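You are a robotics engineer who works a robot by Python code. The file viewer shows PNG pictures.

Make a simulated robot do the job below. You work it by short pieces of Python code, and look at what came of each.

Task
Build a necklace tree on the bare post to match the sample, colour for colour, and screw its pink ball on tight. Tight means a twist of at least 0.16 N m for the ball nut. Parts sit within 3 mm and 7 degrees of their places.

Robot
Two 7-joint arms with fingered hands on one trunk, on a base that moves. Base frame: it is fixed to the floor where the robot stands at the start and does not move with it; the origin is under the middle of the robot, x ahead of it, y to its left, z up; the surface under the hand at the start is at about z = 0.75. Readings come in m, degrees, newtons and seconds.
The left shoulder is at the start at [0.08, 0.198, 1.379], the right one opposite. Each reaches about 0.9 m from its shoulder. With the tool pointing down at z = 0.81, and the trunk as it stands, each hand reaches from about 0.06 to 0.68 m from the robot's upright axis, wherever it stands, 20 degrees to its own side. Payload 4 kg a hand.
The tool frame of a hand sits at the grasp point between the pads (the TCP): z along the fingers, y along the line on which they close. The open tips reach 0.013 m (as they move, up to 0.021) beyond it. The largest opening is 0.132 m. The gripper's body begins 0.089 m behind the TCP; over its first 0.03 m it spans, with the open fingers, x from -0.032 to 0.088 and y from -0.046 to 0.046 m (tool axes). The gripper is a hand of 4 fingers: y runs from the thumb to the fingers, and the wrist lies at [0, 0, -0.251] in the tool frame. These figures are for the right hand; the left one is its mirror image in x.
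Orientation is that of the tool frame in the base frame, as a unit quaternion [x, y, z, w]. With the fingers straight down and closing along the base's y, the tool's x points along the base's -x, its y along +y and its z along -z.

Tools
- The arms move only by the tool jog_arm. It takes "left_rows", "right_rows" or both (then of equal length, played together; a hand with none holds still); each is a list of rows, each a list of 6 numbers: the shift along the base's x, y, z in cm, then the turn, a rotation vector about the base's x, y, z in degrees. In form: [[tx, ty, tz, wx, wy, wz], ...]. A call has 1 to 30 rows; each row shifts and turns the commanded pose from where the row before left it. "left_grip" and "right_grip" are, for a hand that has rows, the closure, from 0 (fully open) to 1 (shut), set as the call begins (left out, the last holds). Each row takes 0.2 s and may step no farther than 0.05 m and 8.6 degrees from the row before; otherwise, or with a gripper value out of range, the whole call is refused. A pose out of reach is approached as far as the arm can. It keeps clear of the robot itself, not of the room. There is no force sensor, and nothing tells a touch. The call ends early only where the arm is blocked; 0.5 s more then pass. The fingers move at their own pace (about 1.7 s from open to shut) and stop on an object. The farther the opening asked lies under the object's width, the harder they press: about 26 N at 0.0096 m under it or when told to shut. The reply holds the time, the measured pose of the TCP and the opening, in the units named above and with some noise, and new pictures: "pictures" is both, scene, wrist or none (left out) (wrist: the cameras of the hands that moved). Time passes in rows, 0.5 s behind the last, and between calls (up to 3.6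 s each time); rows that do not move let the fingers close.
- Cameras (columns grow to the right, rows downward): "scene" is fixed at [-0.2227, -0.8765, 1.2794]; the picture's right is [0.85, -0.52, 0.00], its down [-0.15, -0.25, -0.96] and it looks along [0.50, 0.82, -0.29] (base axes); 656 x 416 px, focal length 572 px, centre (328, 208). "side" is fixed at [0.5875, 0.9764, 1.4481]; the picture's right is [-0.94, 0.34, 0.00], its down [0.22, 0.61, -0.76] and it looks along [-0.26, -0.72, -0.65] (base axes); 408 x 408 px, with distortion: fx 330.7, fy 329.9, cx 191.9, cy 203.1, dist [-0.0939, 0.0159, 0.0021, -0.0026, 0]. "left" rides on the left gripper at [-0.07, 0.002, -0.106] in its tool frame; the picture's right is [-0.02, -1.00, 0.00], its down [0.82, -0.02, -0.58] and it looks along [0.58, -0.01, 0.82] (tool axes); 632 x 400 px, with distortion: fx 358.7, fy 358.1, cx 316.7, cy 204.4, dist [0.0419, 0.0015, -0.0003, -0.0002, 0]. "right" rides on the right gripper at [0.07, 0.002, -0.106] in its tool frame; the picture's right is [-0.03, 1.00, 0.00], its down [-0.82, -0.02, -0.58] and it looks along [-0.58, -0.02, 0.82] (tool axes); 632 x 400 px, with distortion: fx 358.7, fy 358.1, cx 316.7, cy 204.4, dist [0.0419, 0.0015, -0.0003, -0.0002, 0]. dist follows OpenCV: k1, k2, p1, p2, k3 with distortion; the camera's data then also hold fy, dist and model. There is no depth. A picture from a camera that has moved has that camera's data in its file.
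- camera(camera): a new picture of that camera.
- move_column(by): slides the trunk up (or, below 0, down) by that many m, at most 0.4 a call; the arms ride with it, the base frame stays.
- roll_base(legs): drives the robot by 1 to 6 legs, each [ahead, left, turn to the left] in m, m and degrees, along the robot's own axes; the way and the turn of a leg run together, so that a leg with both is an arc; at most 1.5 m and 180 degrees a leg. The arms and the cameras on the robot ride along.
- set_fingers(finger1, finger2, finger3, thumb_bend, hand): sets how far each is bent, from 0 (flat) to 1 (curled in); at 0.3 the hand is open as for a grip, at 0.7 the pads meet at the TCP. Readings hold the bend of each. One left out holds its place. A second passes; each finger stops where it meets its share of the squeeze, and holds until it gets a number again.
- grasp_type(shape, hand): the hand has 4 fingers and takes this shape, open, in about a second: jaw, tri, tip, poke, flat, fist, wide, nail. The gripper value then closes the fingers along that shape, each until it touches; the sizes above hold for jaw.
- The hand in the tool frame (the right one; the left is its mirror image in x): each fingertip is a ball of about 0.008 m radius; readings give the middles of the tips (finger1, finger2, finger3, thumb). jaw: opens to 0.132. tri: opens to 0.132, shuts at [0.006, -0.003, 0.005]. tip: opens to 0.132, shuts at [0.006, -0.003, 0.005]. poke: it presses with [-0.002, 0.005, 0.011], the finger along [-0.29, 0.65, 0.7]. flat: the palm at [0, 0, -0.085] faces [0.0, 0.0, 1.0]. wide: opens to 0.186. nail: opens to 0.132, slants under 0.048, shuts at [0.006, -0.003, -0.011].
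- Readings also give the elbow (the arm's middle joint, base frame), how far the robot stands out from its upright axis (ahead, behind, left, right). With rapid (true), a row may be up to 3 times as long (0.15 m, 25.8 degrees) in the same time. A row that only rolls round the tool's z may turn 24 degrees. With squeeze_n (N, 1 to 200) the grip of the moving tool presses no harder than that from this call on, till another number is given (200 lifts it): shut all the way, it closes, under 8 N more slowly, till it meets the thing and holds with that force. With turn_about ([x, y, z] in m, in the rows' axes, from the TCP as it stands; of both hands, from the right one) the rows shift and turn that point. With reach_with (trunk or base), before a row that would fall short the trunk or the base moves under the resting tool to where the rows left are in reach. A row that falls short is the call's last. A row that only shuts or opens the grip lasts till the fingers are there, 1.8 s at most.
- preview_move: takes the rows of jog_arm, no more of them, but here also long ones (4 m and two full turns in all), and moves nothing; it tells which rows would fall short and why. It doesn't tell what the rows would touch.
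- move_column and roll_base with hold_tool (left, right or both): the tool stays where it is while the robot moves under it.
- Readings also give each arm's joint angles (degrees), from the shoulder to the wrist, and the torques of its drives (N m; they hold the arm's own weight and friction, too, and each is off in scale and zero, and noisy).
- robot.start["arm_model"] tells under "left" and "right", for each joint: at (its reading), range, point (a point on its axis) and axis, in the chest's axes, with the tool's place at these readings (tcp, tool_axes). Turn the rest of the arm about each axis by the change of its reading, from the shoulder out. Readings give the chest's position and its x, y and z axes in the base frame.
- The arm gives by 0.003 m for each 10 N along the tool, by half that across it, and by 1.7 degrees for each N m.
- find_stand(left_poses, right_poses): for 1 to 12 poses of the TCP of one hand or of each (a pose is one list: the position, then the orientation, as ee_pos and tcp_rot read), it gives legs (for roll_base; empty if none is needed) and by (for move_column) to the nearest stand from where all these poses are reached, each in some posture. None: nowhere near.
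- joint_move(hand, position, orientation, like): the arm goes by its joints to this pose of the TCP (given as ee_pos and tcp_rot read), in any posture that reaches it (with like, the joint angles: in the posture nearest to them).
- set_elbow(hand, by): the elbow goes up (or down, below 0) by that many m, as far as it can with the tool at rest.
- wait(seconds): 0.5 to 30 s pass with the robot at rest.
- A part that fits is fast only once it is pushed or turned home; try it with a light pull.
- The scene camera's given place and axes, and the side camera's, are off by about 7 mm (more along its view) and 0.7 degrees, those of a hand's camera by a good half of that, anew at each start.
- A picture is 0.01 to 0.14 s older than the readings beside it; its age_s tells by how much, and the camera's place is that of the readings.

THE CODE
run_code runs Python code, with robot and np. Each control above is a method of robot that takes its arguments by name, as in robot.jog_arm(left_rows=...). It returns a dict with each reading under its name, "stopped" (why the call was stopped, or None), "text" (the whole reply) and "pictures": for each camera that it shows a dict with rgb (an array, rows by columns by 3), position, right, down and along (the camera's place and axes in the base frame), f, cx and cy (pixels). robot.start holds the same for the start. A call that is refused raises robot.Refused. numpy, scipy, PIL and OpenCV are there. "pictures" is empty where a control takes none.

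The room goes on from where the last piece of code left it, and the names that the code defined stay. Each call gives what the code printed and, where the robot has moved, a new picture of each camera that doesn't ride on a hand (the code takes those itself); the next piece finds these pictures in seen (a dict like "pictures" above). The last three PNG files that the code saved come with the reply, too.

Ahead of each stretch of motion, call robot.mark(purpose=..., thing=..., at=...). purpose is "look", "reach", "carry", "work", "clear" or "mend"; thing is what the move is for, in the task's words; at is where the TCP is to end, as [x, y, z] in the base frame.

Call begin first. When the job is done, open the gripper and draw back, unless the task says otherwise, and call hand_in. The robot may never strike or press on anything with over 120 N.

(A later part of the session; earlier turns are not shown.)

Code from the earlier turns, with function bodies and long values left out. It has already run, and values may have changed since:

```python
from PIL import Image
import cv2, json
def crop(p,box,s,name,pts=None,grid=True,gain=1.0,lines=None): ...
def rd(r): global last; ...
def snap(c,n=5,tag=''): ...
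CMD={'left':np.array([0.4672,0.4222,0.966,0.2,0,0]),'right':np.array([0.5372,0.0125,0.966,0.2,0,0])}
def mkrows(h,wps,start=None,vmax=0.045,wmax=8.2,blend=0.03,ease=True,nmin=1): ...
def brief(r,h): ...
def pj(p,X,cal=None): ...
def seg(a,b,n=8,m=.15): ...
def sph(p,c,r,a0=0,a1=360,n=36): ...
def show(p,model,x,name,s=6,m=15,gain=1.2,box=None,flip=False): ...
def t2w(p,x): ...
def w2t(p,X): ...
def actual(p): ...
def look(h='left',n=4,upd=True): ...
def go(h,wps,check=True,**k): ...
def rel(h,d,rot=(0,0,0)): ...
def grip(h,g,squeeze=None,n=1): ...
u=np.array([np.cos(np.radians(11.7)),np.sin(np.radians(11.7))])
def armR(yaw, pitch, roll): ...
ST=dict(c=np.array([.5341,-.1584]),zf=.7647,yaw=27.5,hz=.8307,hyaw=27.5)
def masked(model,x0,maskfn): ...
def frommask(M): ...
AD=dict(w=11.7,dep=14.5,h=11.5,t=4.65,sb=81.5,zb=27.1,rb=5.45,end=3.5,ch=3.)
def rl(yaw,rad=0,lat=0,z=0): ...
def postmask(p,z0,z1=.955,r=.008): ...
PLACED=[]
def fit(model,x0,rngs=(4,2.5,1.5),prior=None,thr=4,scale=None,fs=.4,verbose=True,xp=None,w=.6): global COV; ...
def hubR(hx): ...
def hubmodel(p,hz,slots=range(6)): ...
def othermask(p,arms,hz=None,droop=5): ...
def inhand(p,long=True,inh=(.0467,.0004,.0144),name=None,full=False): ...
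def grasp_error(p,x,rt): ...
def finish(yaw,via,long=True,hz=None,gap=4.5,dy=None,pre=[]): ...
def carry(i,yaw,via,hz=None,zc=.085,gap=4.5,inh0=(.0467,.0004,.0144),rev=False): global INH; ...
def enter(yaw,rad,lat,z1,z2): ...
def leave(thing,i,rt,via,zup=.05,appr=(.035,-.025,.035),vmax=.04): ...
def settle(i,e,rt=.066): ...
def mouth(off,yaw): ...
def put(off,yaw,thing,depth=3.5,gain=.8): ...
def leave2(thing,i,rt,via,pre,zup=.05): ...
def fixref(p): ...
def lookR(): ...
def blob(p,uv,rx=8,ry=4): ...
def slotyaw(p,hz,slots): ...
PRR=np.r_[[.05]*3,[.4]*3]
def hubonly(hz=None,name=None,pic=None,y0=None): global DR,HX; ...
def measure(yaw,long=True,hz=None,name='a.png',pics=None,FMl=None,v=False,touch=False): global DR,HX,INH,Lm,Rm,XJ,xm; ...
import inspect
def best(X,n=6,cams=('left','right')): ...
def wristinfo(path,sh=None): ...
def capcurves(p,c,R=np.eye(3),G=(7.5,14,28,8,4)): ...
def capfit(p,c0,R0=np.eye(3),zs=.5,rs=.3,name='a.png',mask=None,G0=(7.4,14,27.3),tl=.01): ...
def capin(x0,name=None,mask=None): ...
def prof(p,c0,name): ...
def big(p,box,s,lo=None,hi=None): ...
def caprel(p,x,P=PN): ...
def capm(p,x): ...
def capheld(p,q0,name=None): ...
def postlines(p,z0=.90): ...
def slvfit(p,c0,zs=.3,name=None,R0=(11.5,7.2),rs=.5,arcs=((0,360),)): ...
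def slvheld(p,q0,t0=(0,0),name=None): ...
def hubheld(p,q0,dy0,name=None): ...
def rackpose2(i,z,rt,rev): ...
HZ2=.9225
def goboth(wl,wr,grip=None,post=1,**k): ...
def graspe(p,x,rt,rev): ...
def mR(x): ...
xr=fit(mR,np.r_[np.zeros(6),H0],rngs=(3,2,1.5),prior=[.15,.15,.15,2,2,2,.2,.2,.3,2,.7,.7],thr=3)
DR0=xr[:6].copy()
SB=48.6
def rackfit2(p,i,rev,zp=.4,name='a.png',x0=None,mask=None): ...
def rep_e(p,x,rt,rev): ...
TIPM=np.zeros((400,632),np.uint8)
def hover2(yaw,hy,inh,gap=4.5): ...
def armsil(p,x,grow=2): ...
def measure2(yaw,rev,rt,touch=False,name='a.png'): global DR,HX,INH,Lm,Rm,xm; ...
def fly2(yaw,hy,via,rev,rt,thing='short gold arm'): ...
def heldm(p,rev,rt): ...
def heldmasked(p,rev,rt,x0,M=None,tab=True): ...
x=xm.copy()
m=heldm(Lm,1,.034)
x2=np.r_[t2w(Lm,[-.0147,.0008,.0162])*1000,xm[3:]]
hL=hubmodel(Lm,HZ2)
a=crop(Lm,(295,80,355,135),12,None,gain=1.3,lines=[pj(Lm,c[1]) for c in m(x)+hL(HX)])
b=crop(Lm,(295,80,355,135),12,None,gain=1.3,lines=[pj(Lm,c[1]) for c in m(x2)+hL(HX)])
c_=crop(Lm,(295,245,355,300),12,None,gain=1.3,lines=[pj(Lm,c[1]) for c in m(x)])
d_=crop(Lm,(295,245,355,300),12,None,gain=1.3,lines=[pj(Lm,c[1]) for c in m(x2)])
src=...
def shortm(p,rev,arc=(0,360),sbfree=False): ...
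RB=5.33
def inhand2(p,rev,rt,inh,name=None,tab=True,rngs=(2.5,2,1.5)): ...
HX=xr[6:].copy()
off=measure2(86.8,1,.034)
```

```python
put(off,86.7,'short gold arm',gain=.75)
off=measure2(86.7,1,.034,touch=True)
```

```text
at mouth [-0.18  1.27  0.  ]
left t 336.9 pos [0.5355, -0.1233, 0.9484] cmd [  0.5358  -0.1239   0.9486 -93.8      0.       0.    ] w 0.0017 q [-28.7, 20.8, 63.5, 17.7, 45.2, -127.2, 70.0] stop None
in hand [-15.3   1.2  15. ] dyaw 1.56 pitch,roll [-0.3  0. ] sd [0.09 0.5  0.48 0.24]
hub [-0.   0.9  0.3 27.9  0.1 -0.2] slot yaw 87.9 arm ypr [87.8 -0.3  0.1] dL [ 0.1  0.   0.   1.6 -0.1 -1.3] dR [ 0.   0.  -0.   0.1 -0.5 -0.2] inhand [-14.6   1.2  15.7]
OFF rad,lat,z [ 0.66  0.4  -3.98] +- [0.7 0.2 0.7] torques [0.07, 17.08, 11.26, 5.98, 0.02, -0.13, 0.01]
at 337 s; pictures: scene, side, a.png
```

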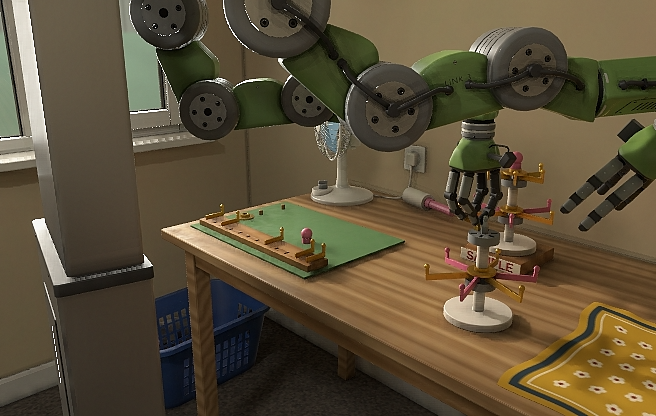

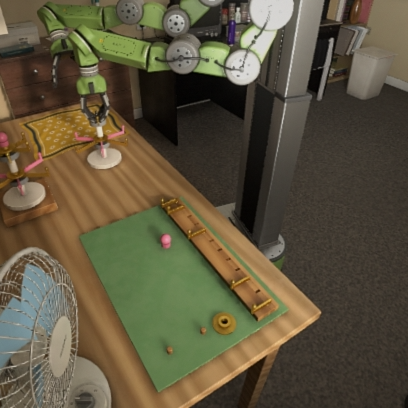

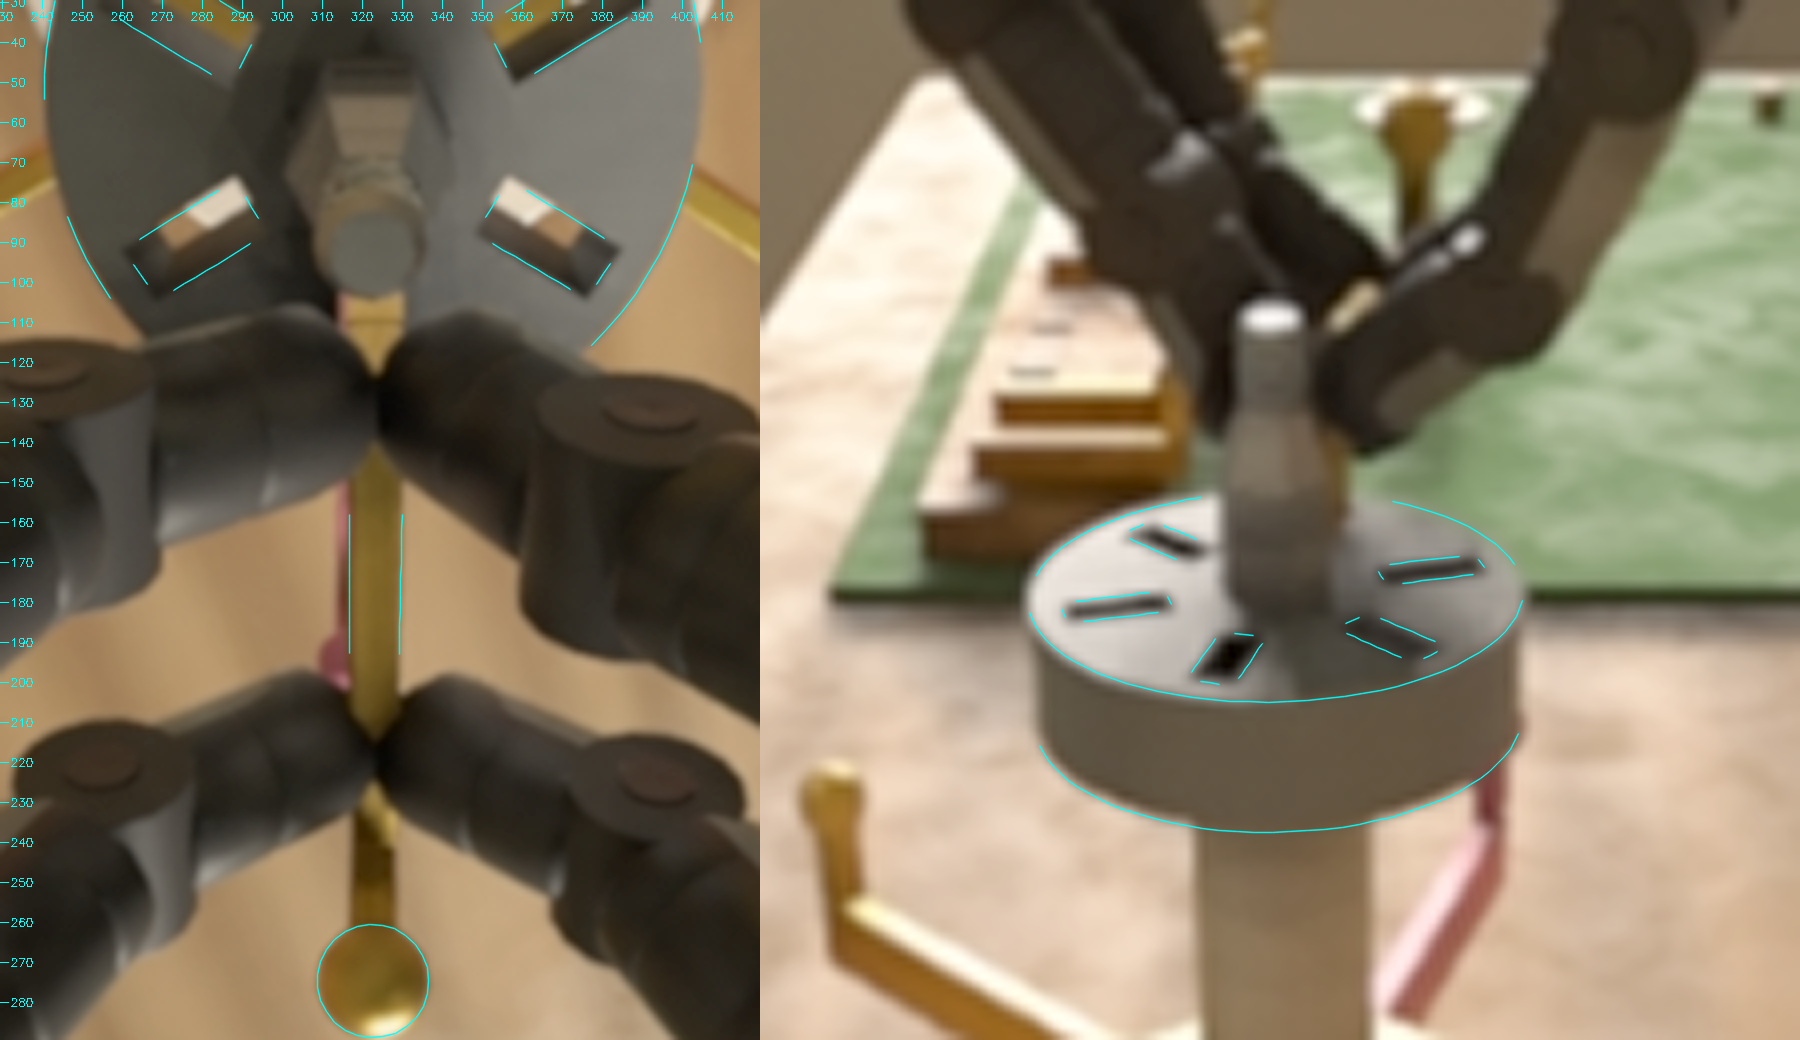

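```python
INH=np.array([-.0156,.0011,.0148])
r=go('left',[rel('left',rl(87,0,-.2,-11.8))],vmax=.004,post=1)
off=measure2(87.5,1,.034,touch=True)
```

```text
left t 338.0 pos [0.5347, -0.1228, 0.9373] cmd [  0.536   -0.1239   0.9368 -93.8      0.       0.    ] w 0.0016 q [-28.7, 20.5, 62.1, 18.5, 44.1, -125.4, 68.9] stop None
in hand [-15.2   1.2  15. ] dyaw 1.79 pitch,roll [-0.2  0.1] sd [0.09 0.49 0.47 0.24]
hub [ 0.   1.4  0.4 28.  -2.7  0.1] slot yaw 88.0 arm ypr [88.1 -0.2  0.1] dL [ 0.   0.  -0.   1.1  0.   0.5] dR [ 0.   0.   0.   0.  -0.3 -0.2] inhand [-14.8   1.2  15.4]
OFF rad,lat,z [  0.59   0.24 -13.74] +- [0.72 0.2  0.67] torques [0.29, 15.34, 9.51, 5.18, -0.17, -0.25, -0.03]
at 338 s; pictures: scene, side, a.png
```

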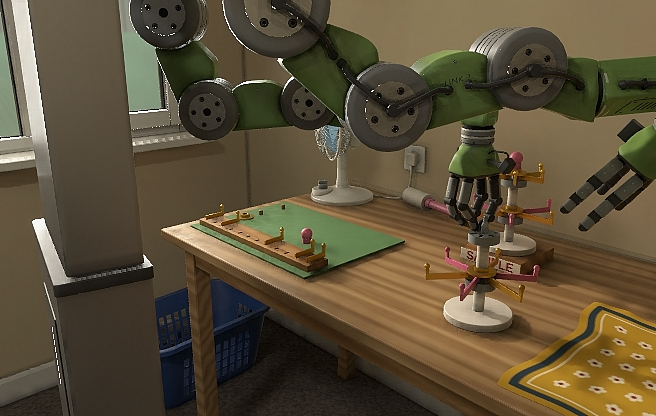

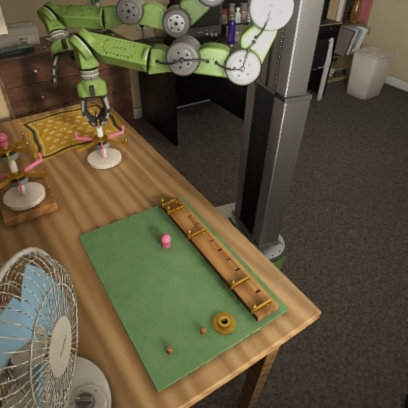

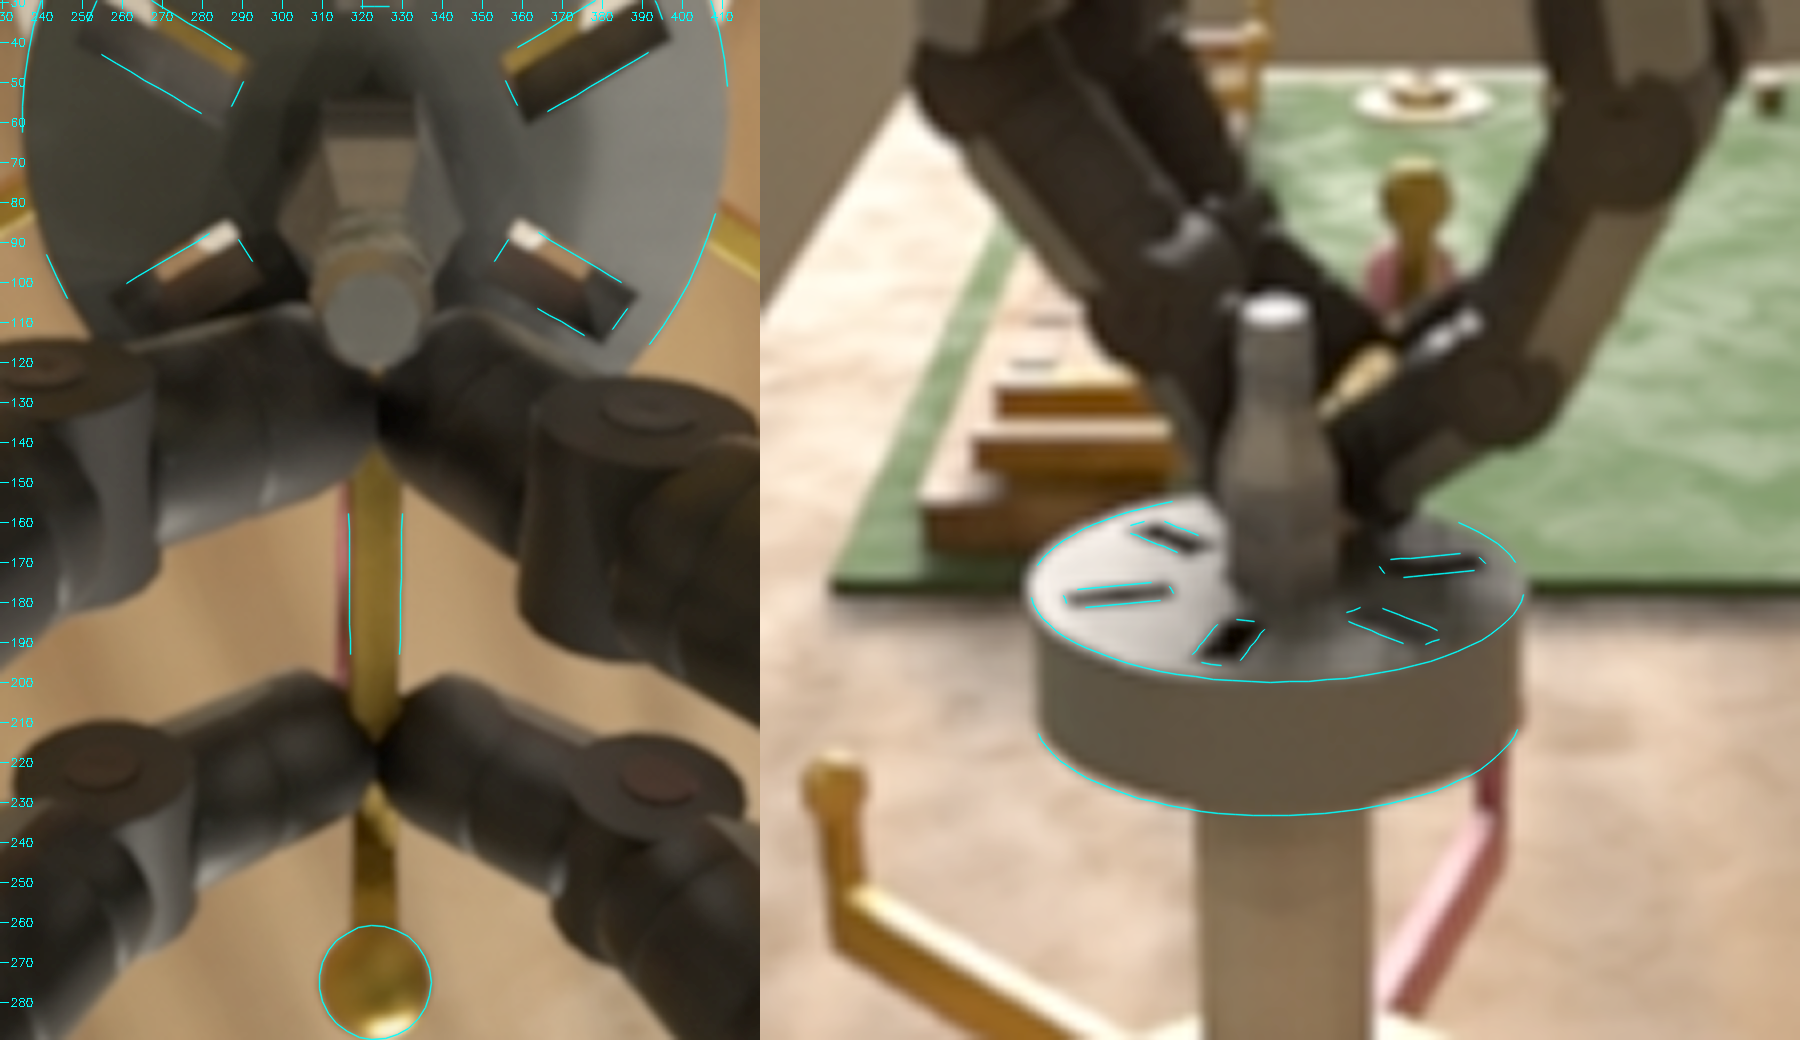

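```python
PLACED.append((87.5,HZ2,False))
def hubonly2(name=None):
    global HX
    Rm=lookR(); Rm['d']=DR0.copy()
    same=[(HX[3]+60*np.round((a-HX[3])/60),z,l) for a,z,l in PLACED if abs(z-HZ2)<.02]
    free=[k for k in range(6) if not any(abs((HX[3]+60*k-a+180)%360-180)<25 for a,z,l in same)]
    Mo=cv2.erode(othermask(Rm,same),np.ones((3,3),np.uint8)); Mp=postmask(Rm,HZ2); hR=hubmodel(Rm,HZ2,free); H0=np.r_[HX[:3]*.5,HX[3],HX[4:]*.5]
    m1=masked(lambda h:hR(h)[:-1],H0,frommask(Mo|Mp)); m2=masked(lambda h:hR(h)[-1:],H0,frommask(Mo))
    def m(x): Rm['d']=x[:6].copy(); return m1(x[6:])+m2(x[6:])
    x=fit(m,np.r_[DR0,H0],rngs=(2.5,2,1.5),prior=np.r_[PRR,.4,.4,.4,2,1.5,1.5],xp=np.r_[DR0,0,0,.2,H0[3],0,0],thr=3,verbose=False); m(x)
    HX=x[6:].copy(); print('hub',HX.round(1))
    uv=pj(Rm,[*ST['c'],HZ2+.01])[0].astype(int)
    if name: show(Rm,m,x,name,s=5,box=(uv[0]-100,uv[1]-60,uv[0]+100,uv[1]+70),flip=True,gain=1.2)
def leave3(i,rt,rev,via,zup=.06,slow=None):
    c=CMD['left'].copy()
    robot.mark(purpose="clear",thing="short gold arm",at=[float(x) for x in c[:3]+[0,0,zup]])
    grip('left',.865)
    robot.mark(purpose="reach",thing="short gold arm",at=[float(x) for x in rackpose2(i,.790,rt,rev)[:3]])
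    hv=rackpose2(i,.826,rt,rev)
    r=go('left',[c+[0,0,.038,0,0,0]],vmax=.02,quiet=True)
    wps=[c+[0,0,zup,0,0,0]]+via
    if slow is None: r=go('left',wps+[hv],vmax=.042,blend=.05,post=1)
    else:
        r1,p1=mkrows('left',wps,vmax=.04,blend=.06); r2_,p2=mkrows('left',slow+[hv],start=p1[-1],vmax=.016,blend=.02,ease=False)
        rows=r1+r2_+[[0.]*6]; print(len(rows),'rows')
        for k in range(0,len(rows),30):
            ch=rows[k:k+30]; t=robot.preview_move(left_rows=ch)['text']; assert 'every row is in reach' in t,t
            r=rd(robot.jog_arm(left_rows=ch))
            if r['stopped']: print(r['text']); CMD['left']=actual(snap('left',1)); raise RuntimeError('stopped')
        CMD['left']=p2[-1].copy(); brief(r,'left')
    p=look(n=5); x=rackfit2(p,i,rev); e=rep_e(p,x,rt,rev); hubonly2('b.png'); return x,e
def descend2(i,x,e,rt,rev):
    r=go('left',[rel('left',[e[0],e[1],e[2]*.4]),rel('left',e+[0,0,.3])],vmax=.012,post=1,blend=.01); print(r['left_joint torques'])
    p=look(n=5); x=rackfit2(p,i,rev,zp=.7,x0=x); e=rep_e(p,x,rt,rev); return x,e
x,e=leave3(0,.048,1,[[.535,.12,.975,-112,0,0],[.44,.44,.91,-146,0,0],[.33,.605,.845,-166,0,0]])
```

```text
grip 0.021 jaw [[-0.018, 0.0177, 0.005], [0.018, 0.0147, 0.0045], [0.0181, -0.0136, 0.0037], [-0.019, -0.0181, 0.0044]] None
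left t 346.5 pos [0.2967, 0.6357, 0.8245] cmd [   0.2971    0.6357    0.826  -168.3       0.        0.    ] w 0.0169 q [64.7, 31.7, 23.0, 37.7, 37.1, -112.8, -106.1] stop None
fit [271.37 628.74 774.79  11.86   0.02  -0.02] 
 sd [0.13 0.06 0.24 0.12 0.1  0.1 ] n 86 med 0.34 inl 0.8
grasp err rad,lat,z [  1.23  -0.85 -34.06] yaw 0.06
hub [-0.   0.2  0.4 27.7 -2.5  0.3]
at 346 s; pictures: scene, side, a.png, b.png
```

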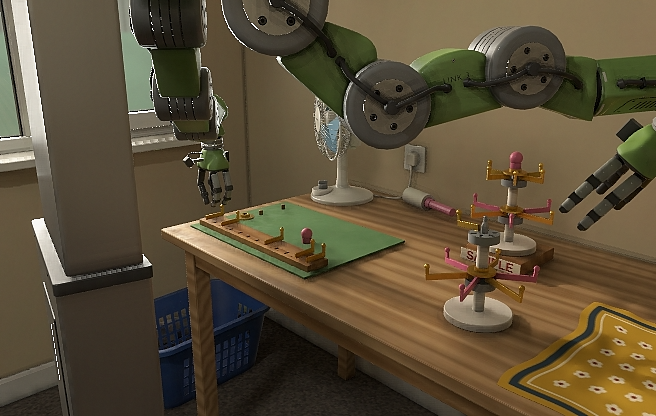

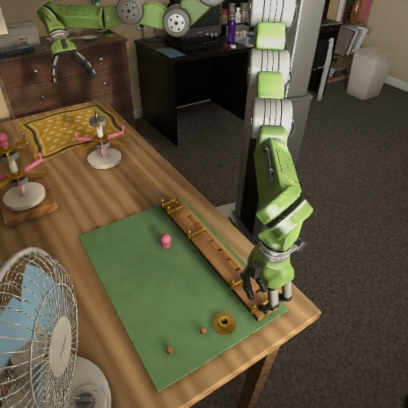

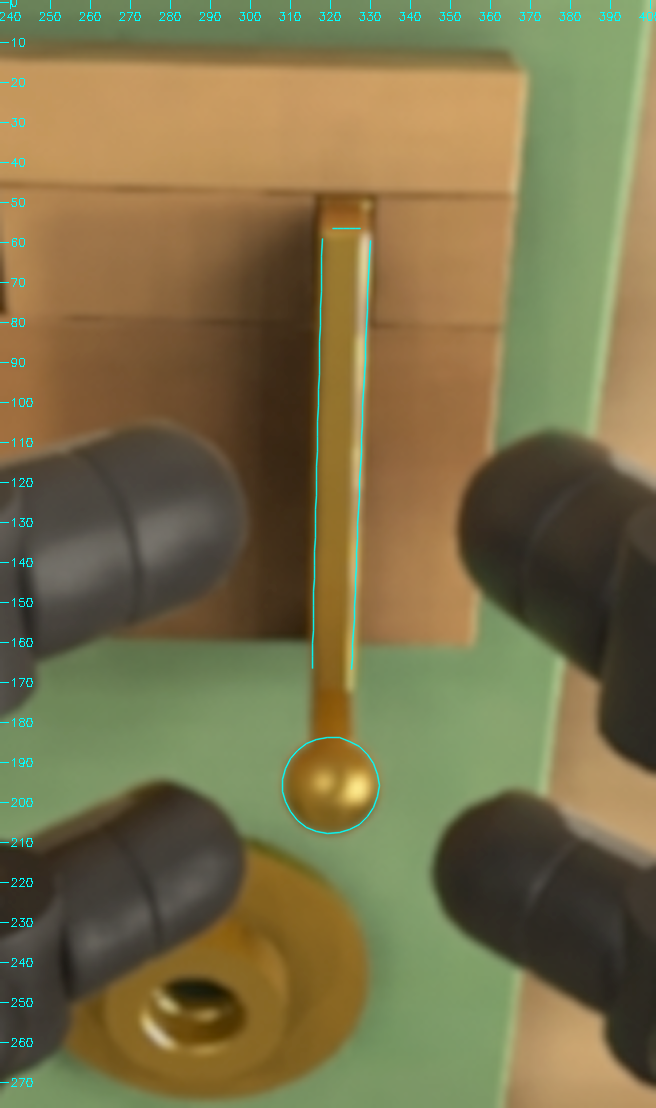

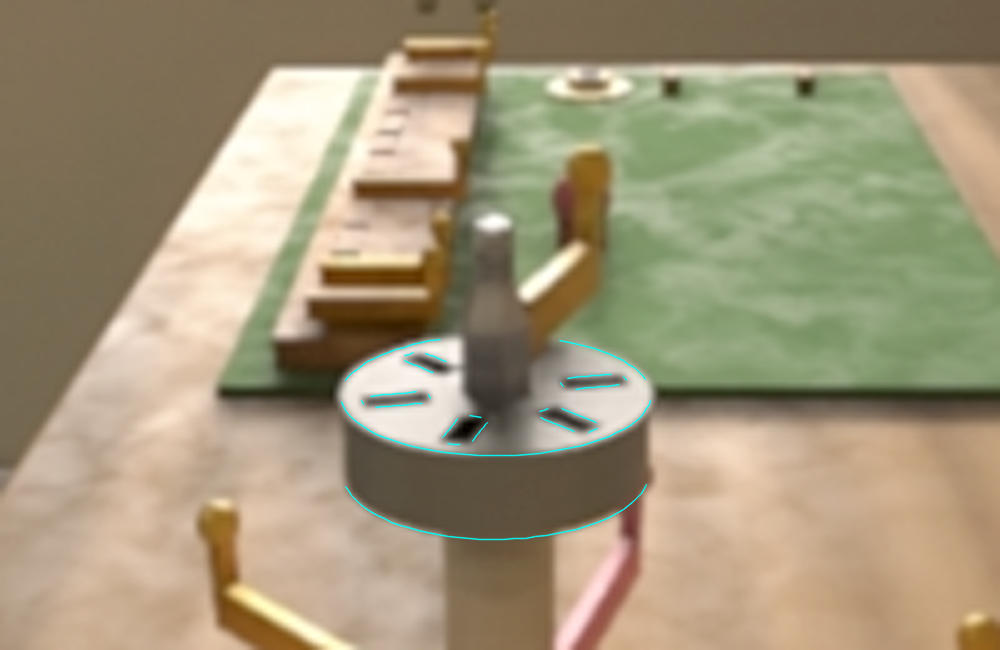

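```python
x,e=descend2(0,x,e,.048,1)
```

```text
left t 347.7 pos [0.2976, 0.6356, 0.7929] cmd [   0.2985    0.6351    0.7922 -168.3       0.        0.    ] w 0.0169 q [64.6, 34.7, 17.0, 35.0, 33.2, -105.0, -110.0] stop None
[0.36, 17.15, 10.7, 5.92, 0.01, -0.11, 0.01]
fit [271.64 628.6  772.76  12.09  -0.02  -0.05] 
 sd [0.13 0.06 0.2  0.1  0.1  0.1 ] n 89 med 0.43 inl 0.64
grasp err rad,lat,z [ 2.07 -0.26 -1.83] yaw 0.32
at 348 s; pictures: scene, side, a.png
```

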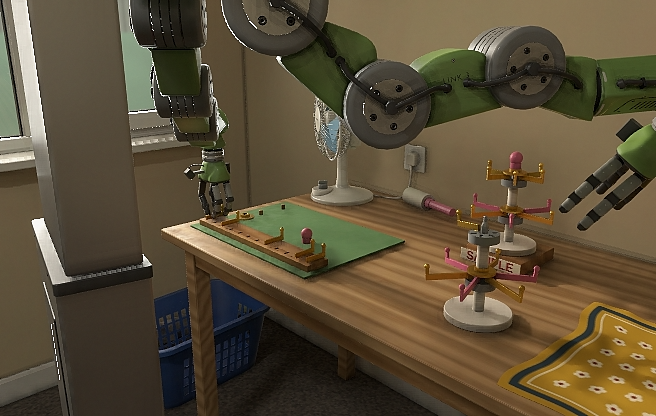

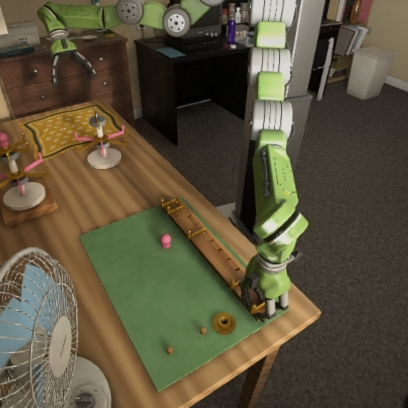

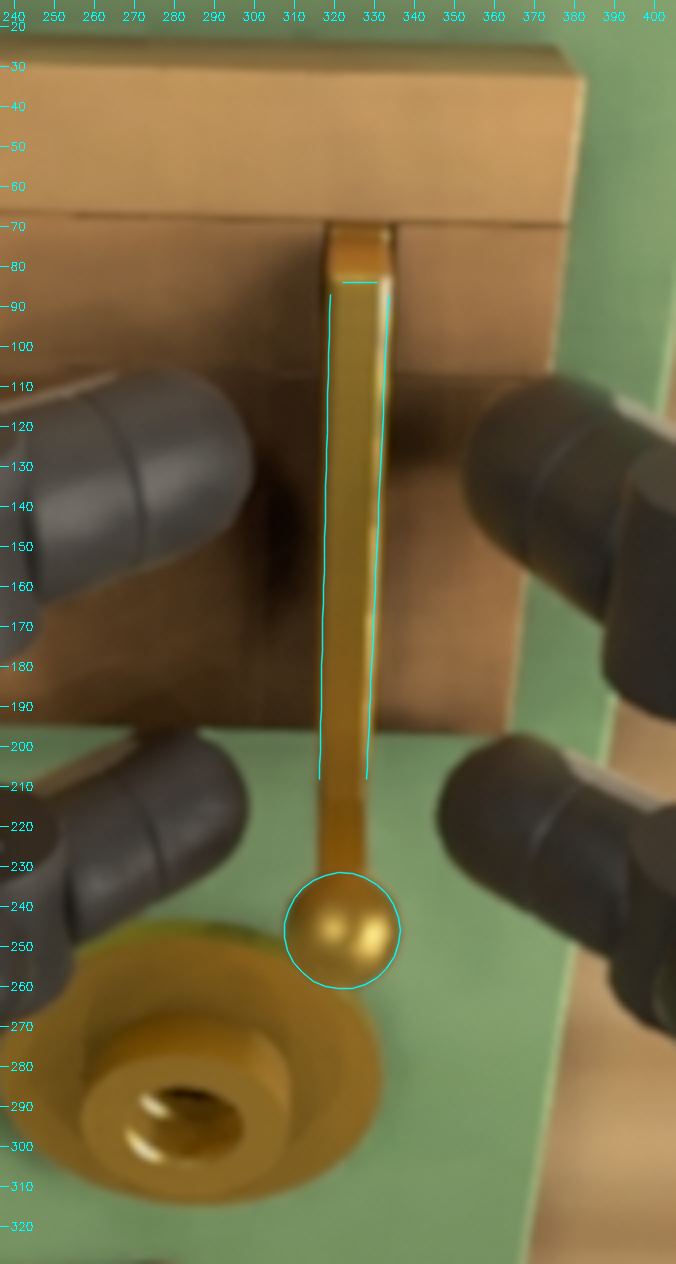

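```python
def pick2(rev,rt,e,yaw):
    global INH
    grip('left',1.0,squeeze=18)
    robot.mark(purpose="carry",thing="short gold arm to its slot in the upper hub",at=[*map(float,ST['c']+rl(yaw,rt)[:2]),.938])
    r=go('left',[rel('left',[0,0,26])],vmax=.011,quiet=True)
    p=look(n=5); s=-1 if rev else 1
    g=np.array([s*(rt-.019-(e[:2]@u-1.0*rev)/1000),.001,.0165-(e[2]+1.8)/1000-.0004]); print('guess',(g*1000).round(1))
    INH,dy,xa=inhand2(p,rev,rt,g,'c.png',rngs=(3.5,2,1.5)); return dy
dy=pick2(1,.048,e,27.7)
via=[rel('left',[5,0,60]),[.44,.46,.92,-163,0,0],[.56,.14,.98,-157,0,0]]
off=fly2(27.7,27.7-180-1.2,via,1,.048)
```

```text
grip 0.0012 jaw [[-0.0179, 0.0063, 0.0054], [0.0178, 0.007, 0.005], [0.0185, -0.0084, 0.0049], [-0.0189, -0.0075, 0.0052]] None
guess [-27.9   1.   16.1]
in hand [-28.3   1.6  15.3] dyaw 1.44 pitch,roll [-0.8 -0.1] sd [0.07 0.04 0.19 0.13]
24 [[0.554, 64.736, 0.243, 0.605], [0.524, 55.891, 0.167, 0.55], [0.49, 38.584, 0.138, 0.509], [0.468, 19.952, 0.11, 0.481], [0.492, 1.372, 0.084, 0.499], [0.531, -15.936, 0.074, 0.536], [0.58, -27.731, 0.089, 0.587]]
left t 356.0 pos [0.5757, -0.1336, 0.9714] cmd [   0.5755   -0.1353    0.9723 -153.5       0.        0.    ] w 0.0012 q [-27.7, 36.7, 50.4, 14.0, 44.0, -125.4, 8.1] stop None
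left t 357.1 pos [0.5755, -0.1347, 0.9559] cmd [   0.5755   -0.1353    0.9563 -153.5       0.        0.    ] w 0.0013 q [-27.8, 36.1, 48.6, 14.8, 42.7, -123.2, 6.9] stop None
in hand [-27.9   1.5  15.7] dyaw 1.37 pitch,roll [0.5 0.3] sd [0.07 0.05 0.19 0.17]
hub [ 0.   0.3  0.7 27.7 -2.8  0.2] slot yaw 27.7 arm ypr [27.7 -0.   0.2] dL [ 0.1  0.   0.   2.1 -0.6 -0.4] dR [ 0.1  0.  -0.   0.1 -0.7 -0.2] inhand [-27.7   1.5  15.9]
OFF rad,lat,z [-0.29  2.42  2.86] +- [0.11 0.13 0.17] torques [0.23, 18.11, 11.46, 5.99, -0.03, 0.0, -0.03]
at 357 s; pictures: scene, side, c.png, a.png
```

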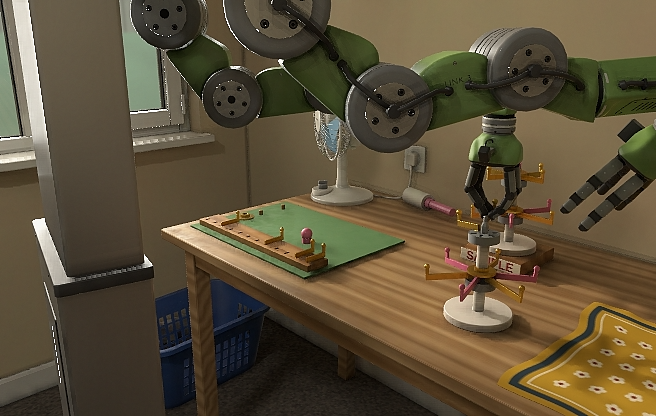

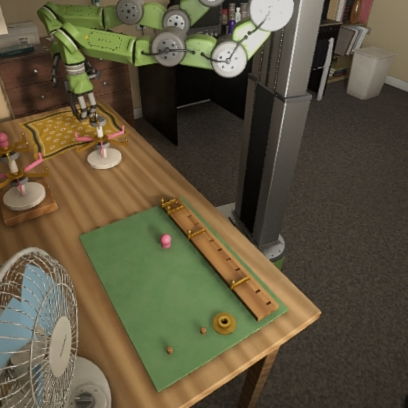

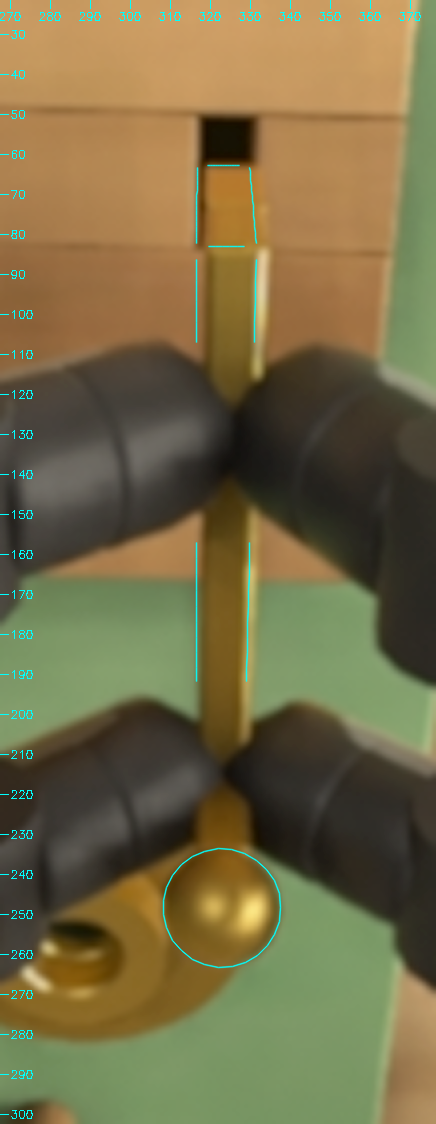

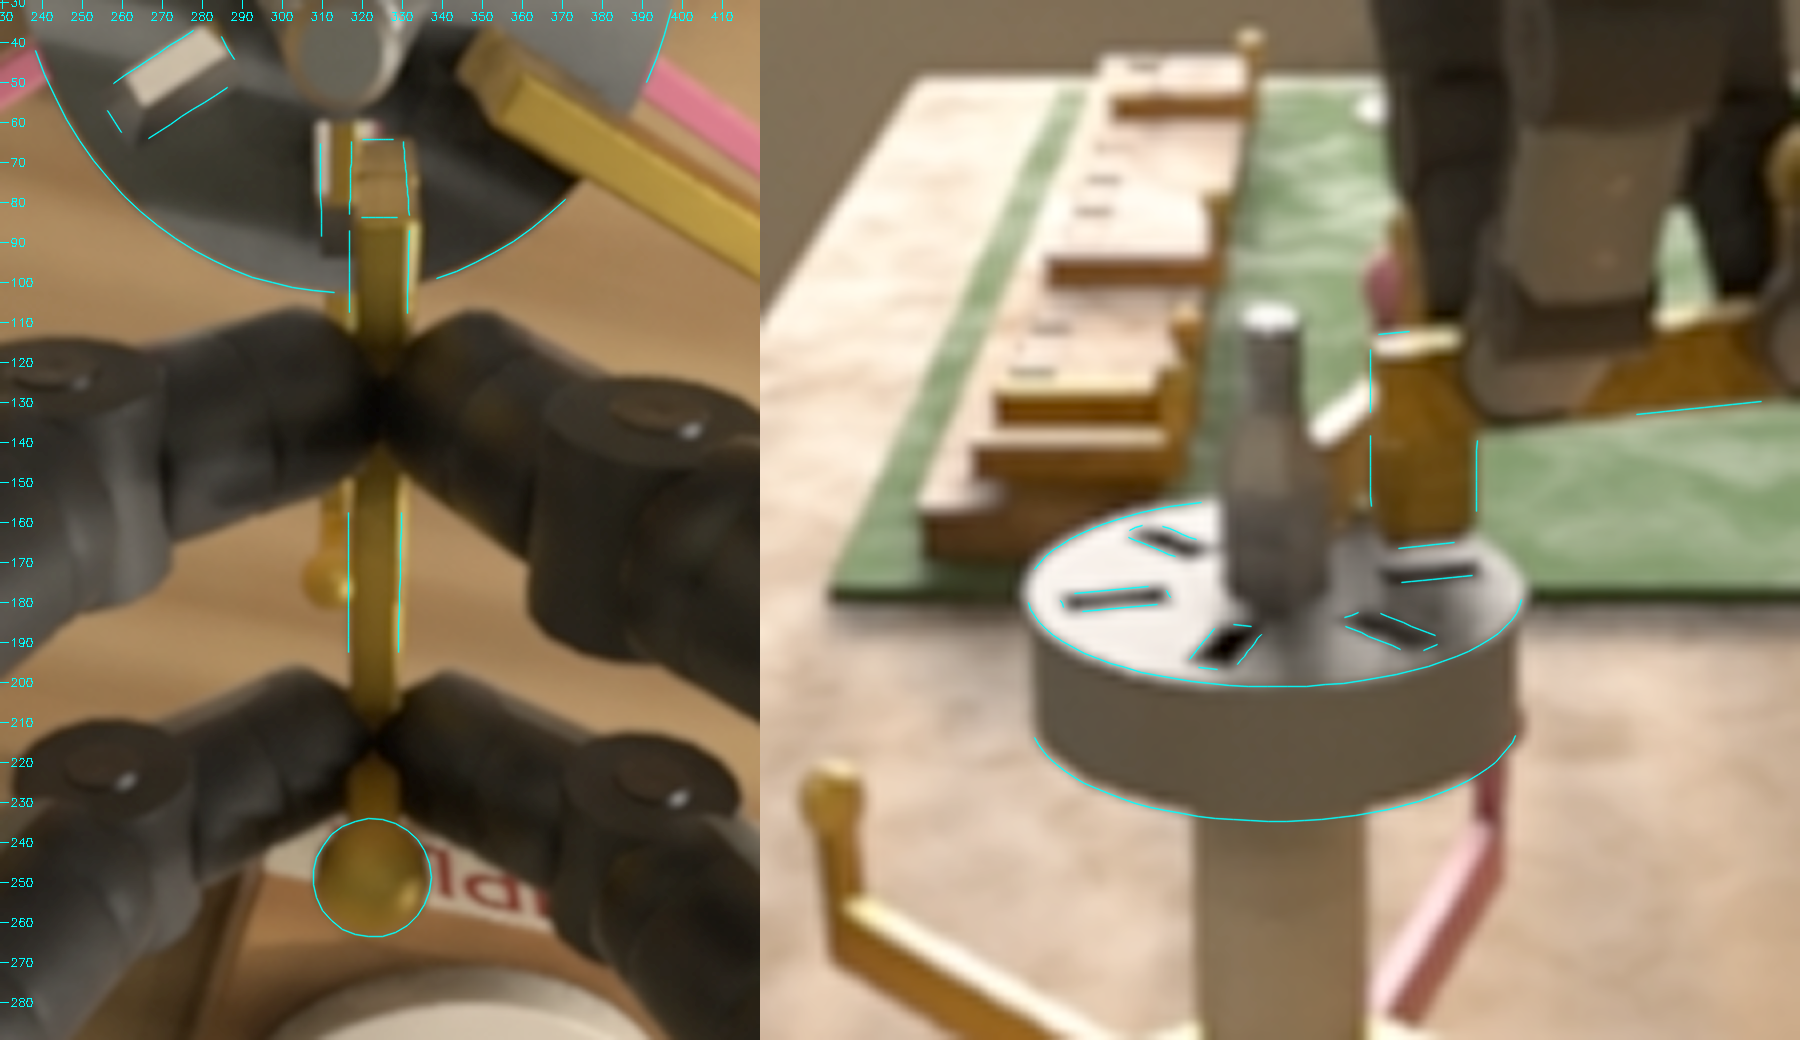

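```python
robot.mark(purpose="work",thing="short gold arm: tab into the hub's slot",at=[float(v) for v in CMD['left'][:3]-[0,0,.018]])
r=go('left',[rel('left',rl(27.7,.2,-2.7,0))],nmin=4,ease=False,quiet=True)
INH=INH+[0,-.0006,0]
off=measure2(27.7,1,.048)
```

```text
in hand [-27.7   1.   15.7] dyaw 0.73 pitch,roll [0.  0.4] sd [0.07 0.05 0.18 0.13]
hub [ 0.   0.5  0.8 27.8 -2.8  0.2] slot yaw 27.8 arm ypr [27.4 -1.1  0.4] dL [-0.   0.  -0.   0.9 -0.4 -1.4] dR [ 0.1  0.   0.   0.  -0.5 -0.2] inhand [-27.5   1.   15.6]
OFF rad,lat,z [0.37 0.87 2.85] +- [0.11 0.11 0.18] torques [-0.05, 19.46, 11.18, 5.5, -0.05, 0.03, -0.03]
at 358 s; pictures: scene, side, a.png
```

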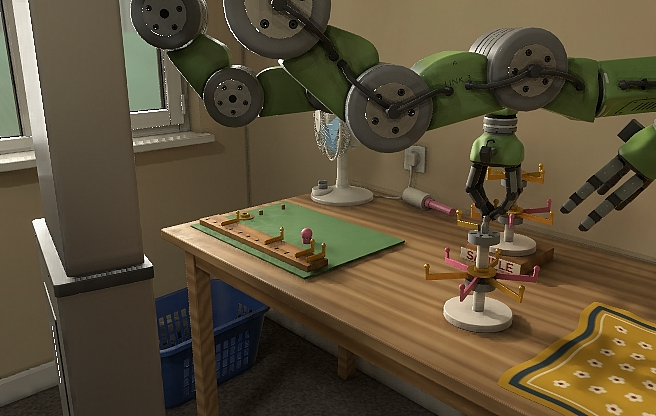

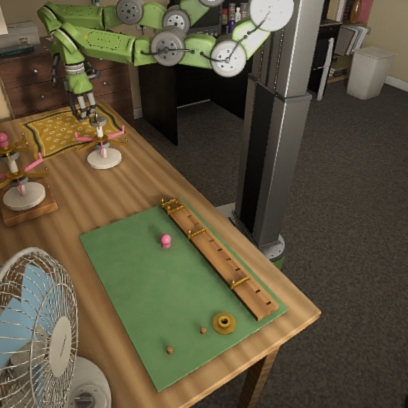

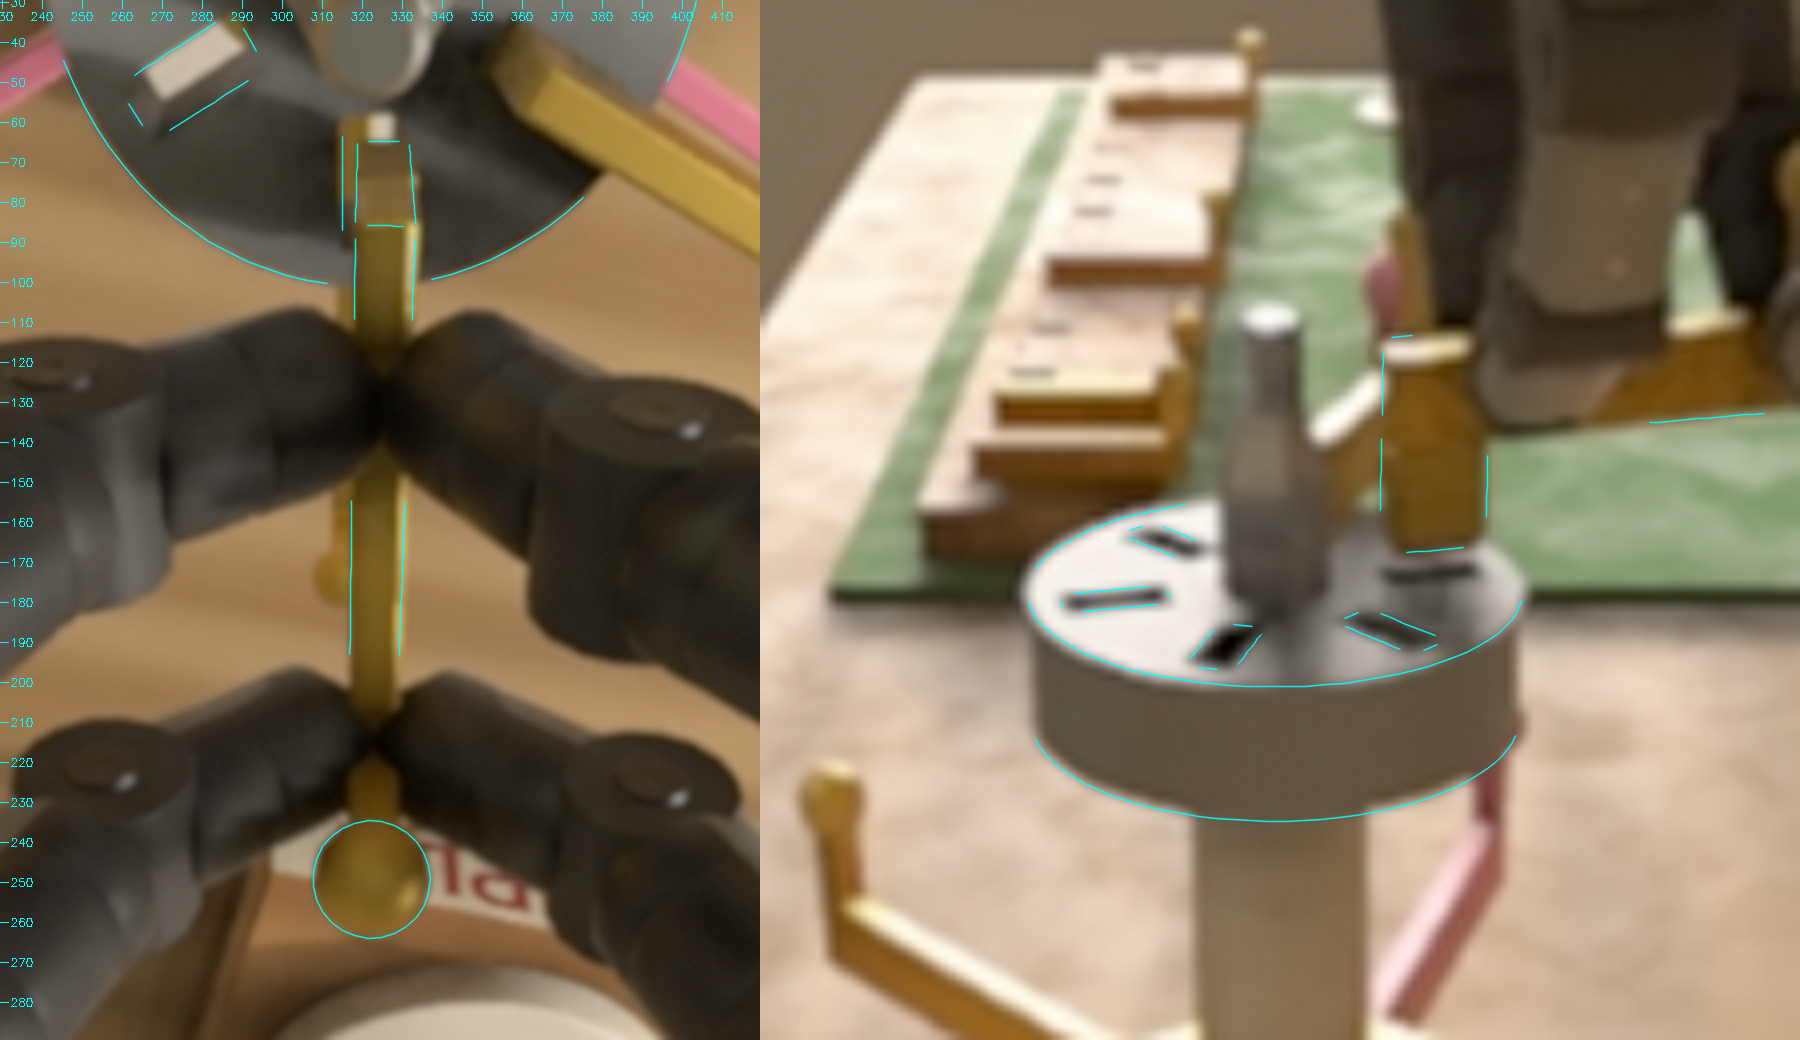

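```python
enter(27.8,-.3,-1.1,-1.3,-6.5)
off=measure2(27.7,1,.048,touch=True)
```

```text
left t 359.8 pos [0.5772, -0.1376, 0.9485] cmd [   0.5772   -0.1388    0.9498 -153.5       0.        0.    ] w 0.0013 q [-28.0, 37.2, 46.6, 14.9, 41.8, -121.7, 6.2] stop None
in hand [-27.    1.3  16.4] dyaw 0.77 pitch,roll [-0.5 -0.5] sd [0.2  0.13 0.37 0.16]
hub [ 0.1  0.9  0.8 27.  -2.4  0.1] slot yaw 27.0 arm ypr [27.9 -0.2 -0.2] dL [-0.   0.1 -0.   2.1 -0.1 -3. ] dR [ 0.  -0.   0.  -0.1 -0.4 -0.2] inhand [-26.8   1.7  16.7]
OFF rad,lat,z [ 0.54 -1.22 -3.32] +- [0.27 0.19 0.28] torques [0.4, 18.78, 11.45, 5.93, 0.14, -0.1, 0.0]
at 360 s; pictures: scene, side, a.png
```

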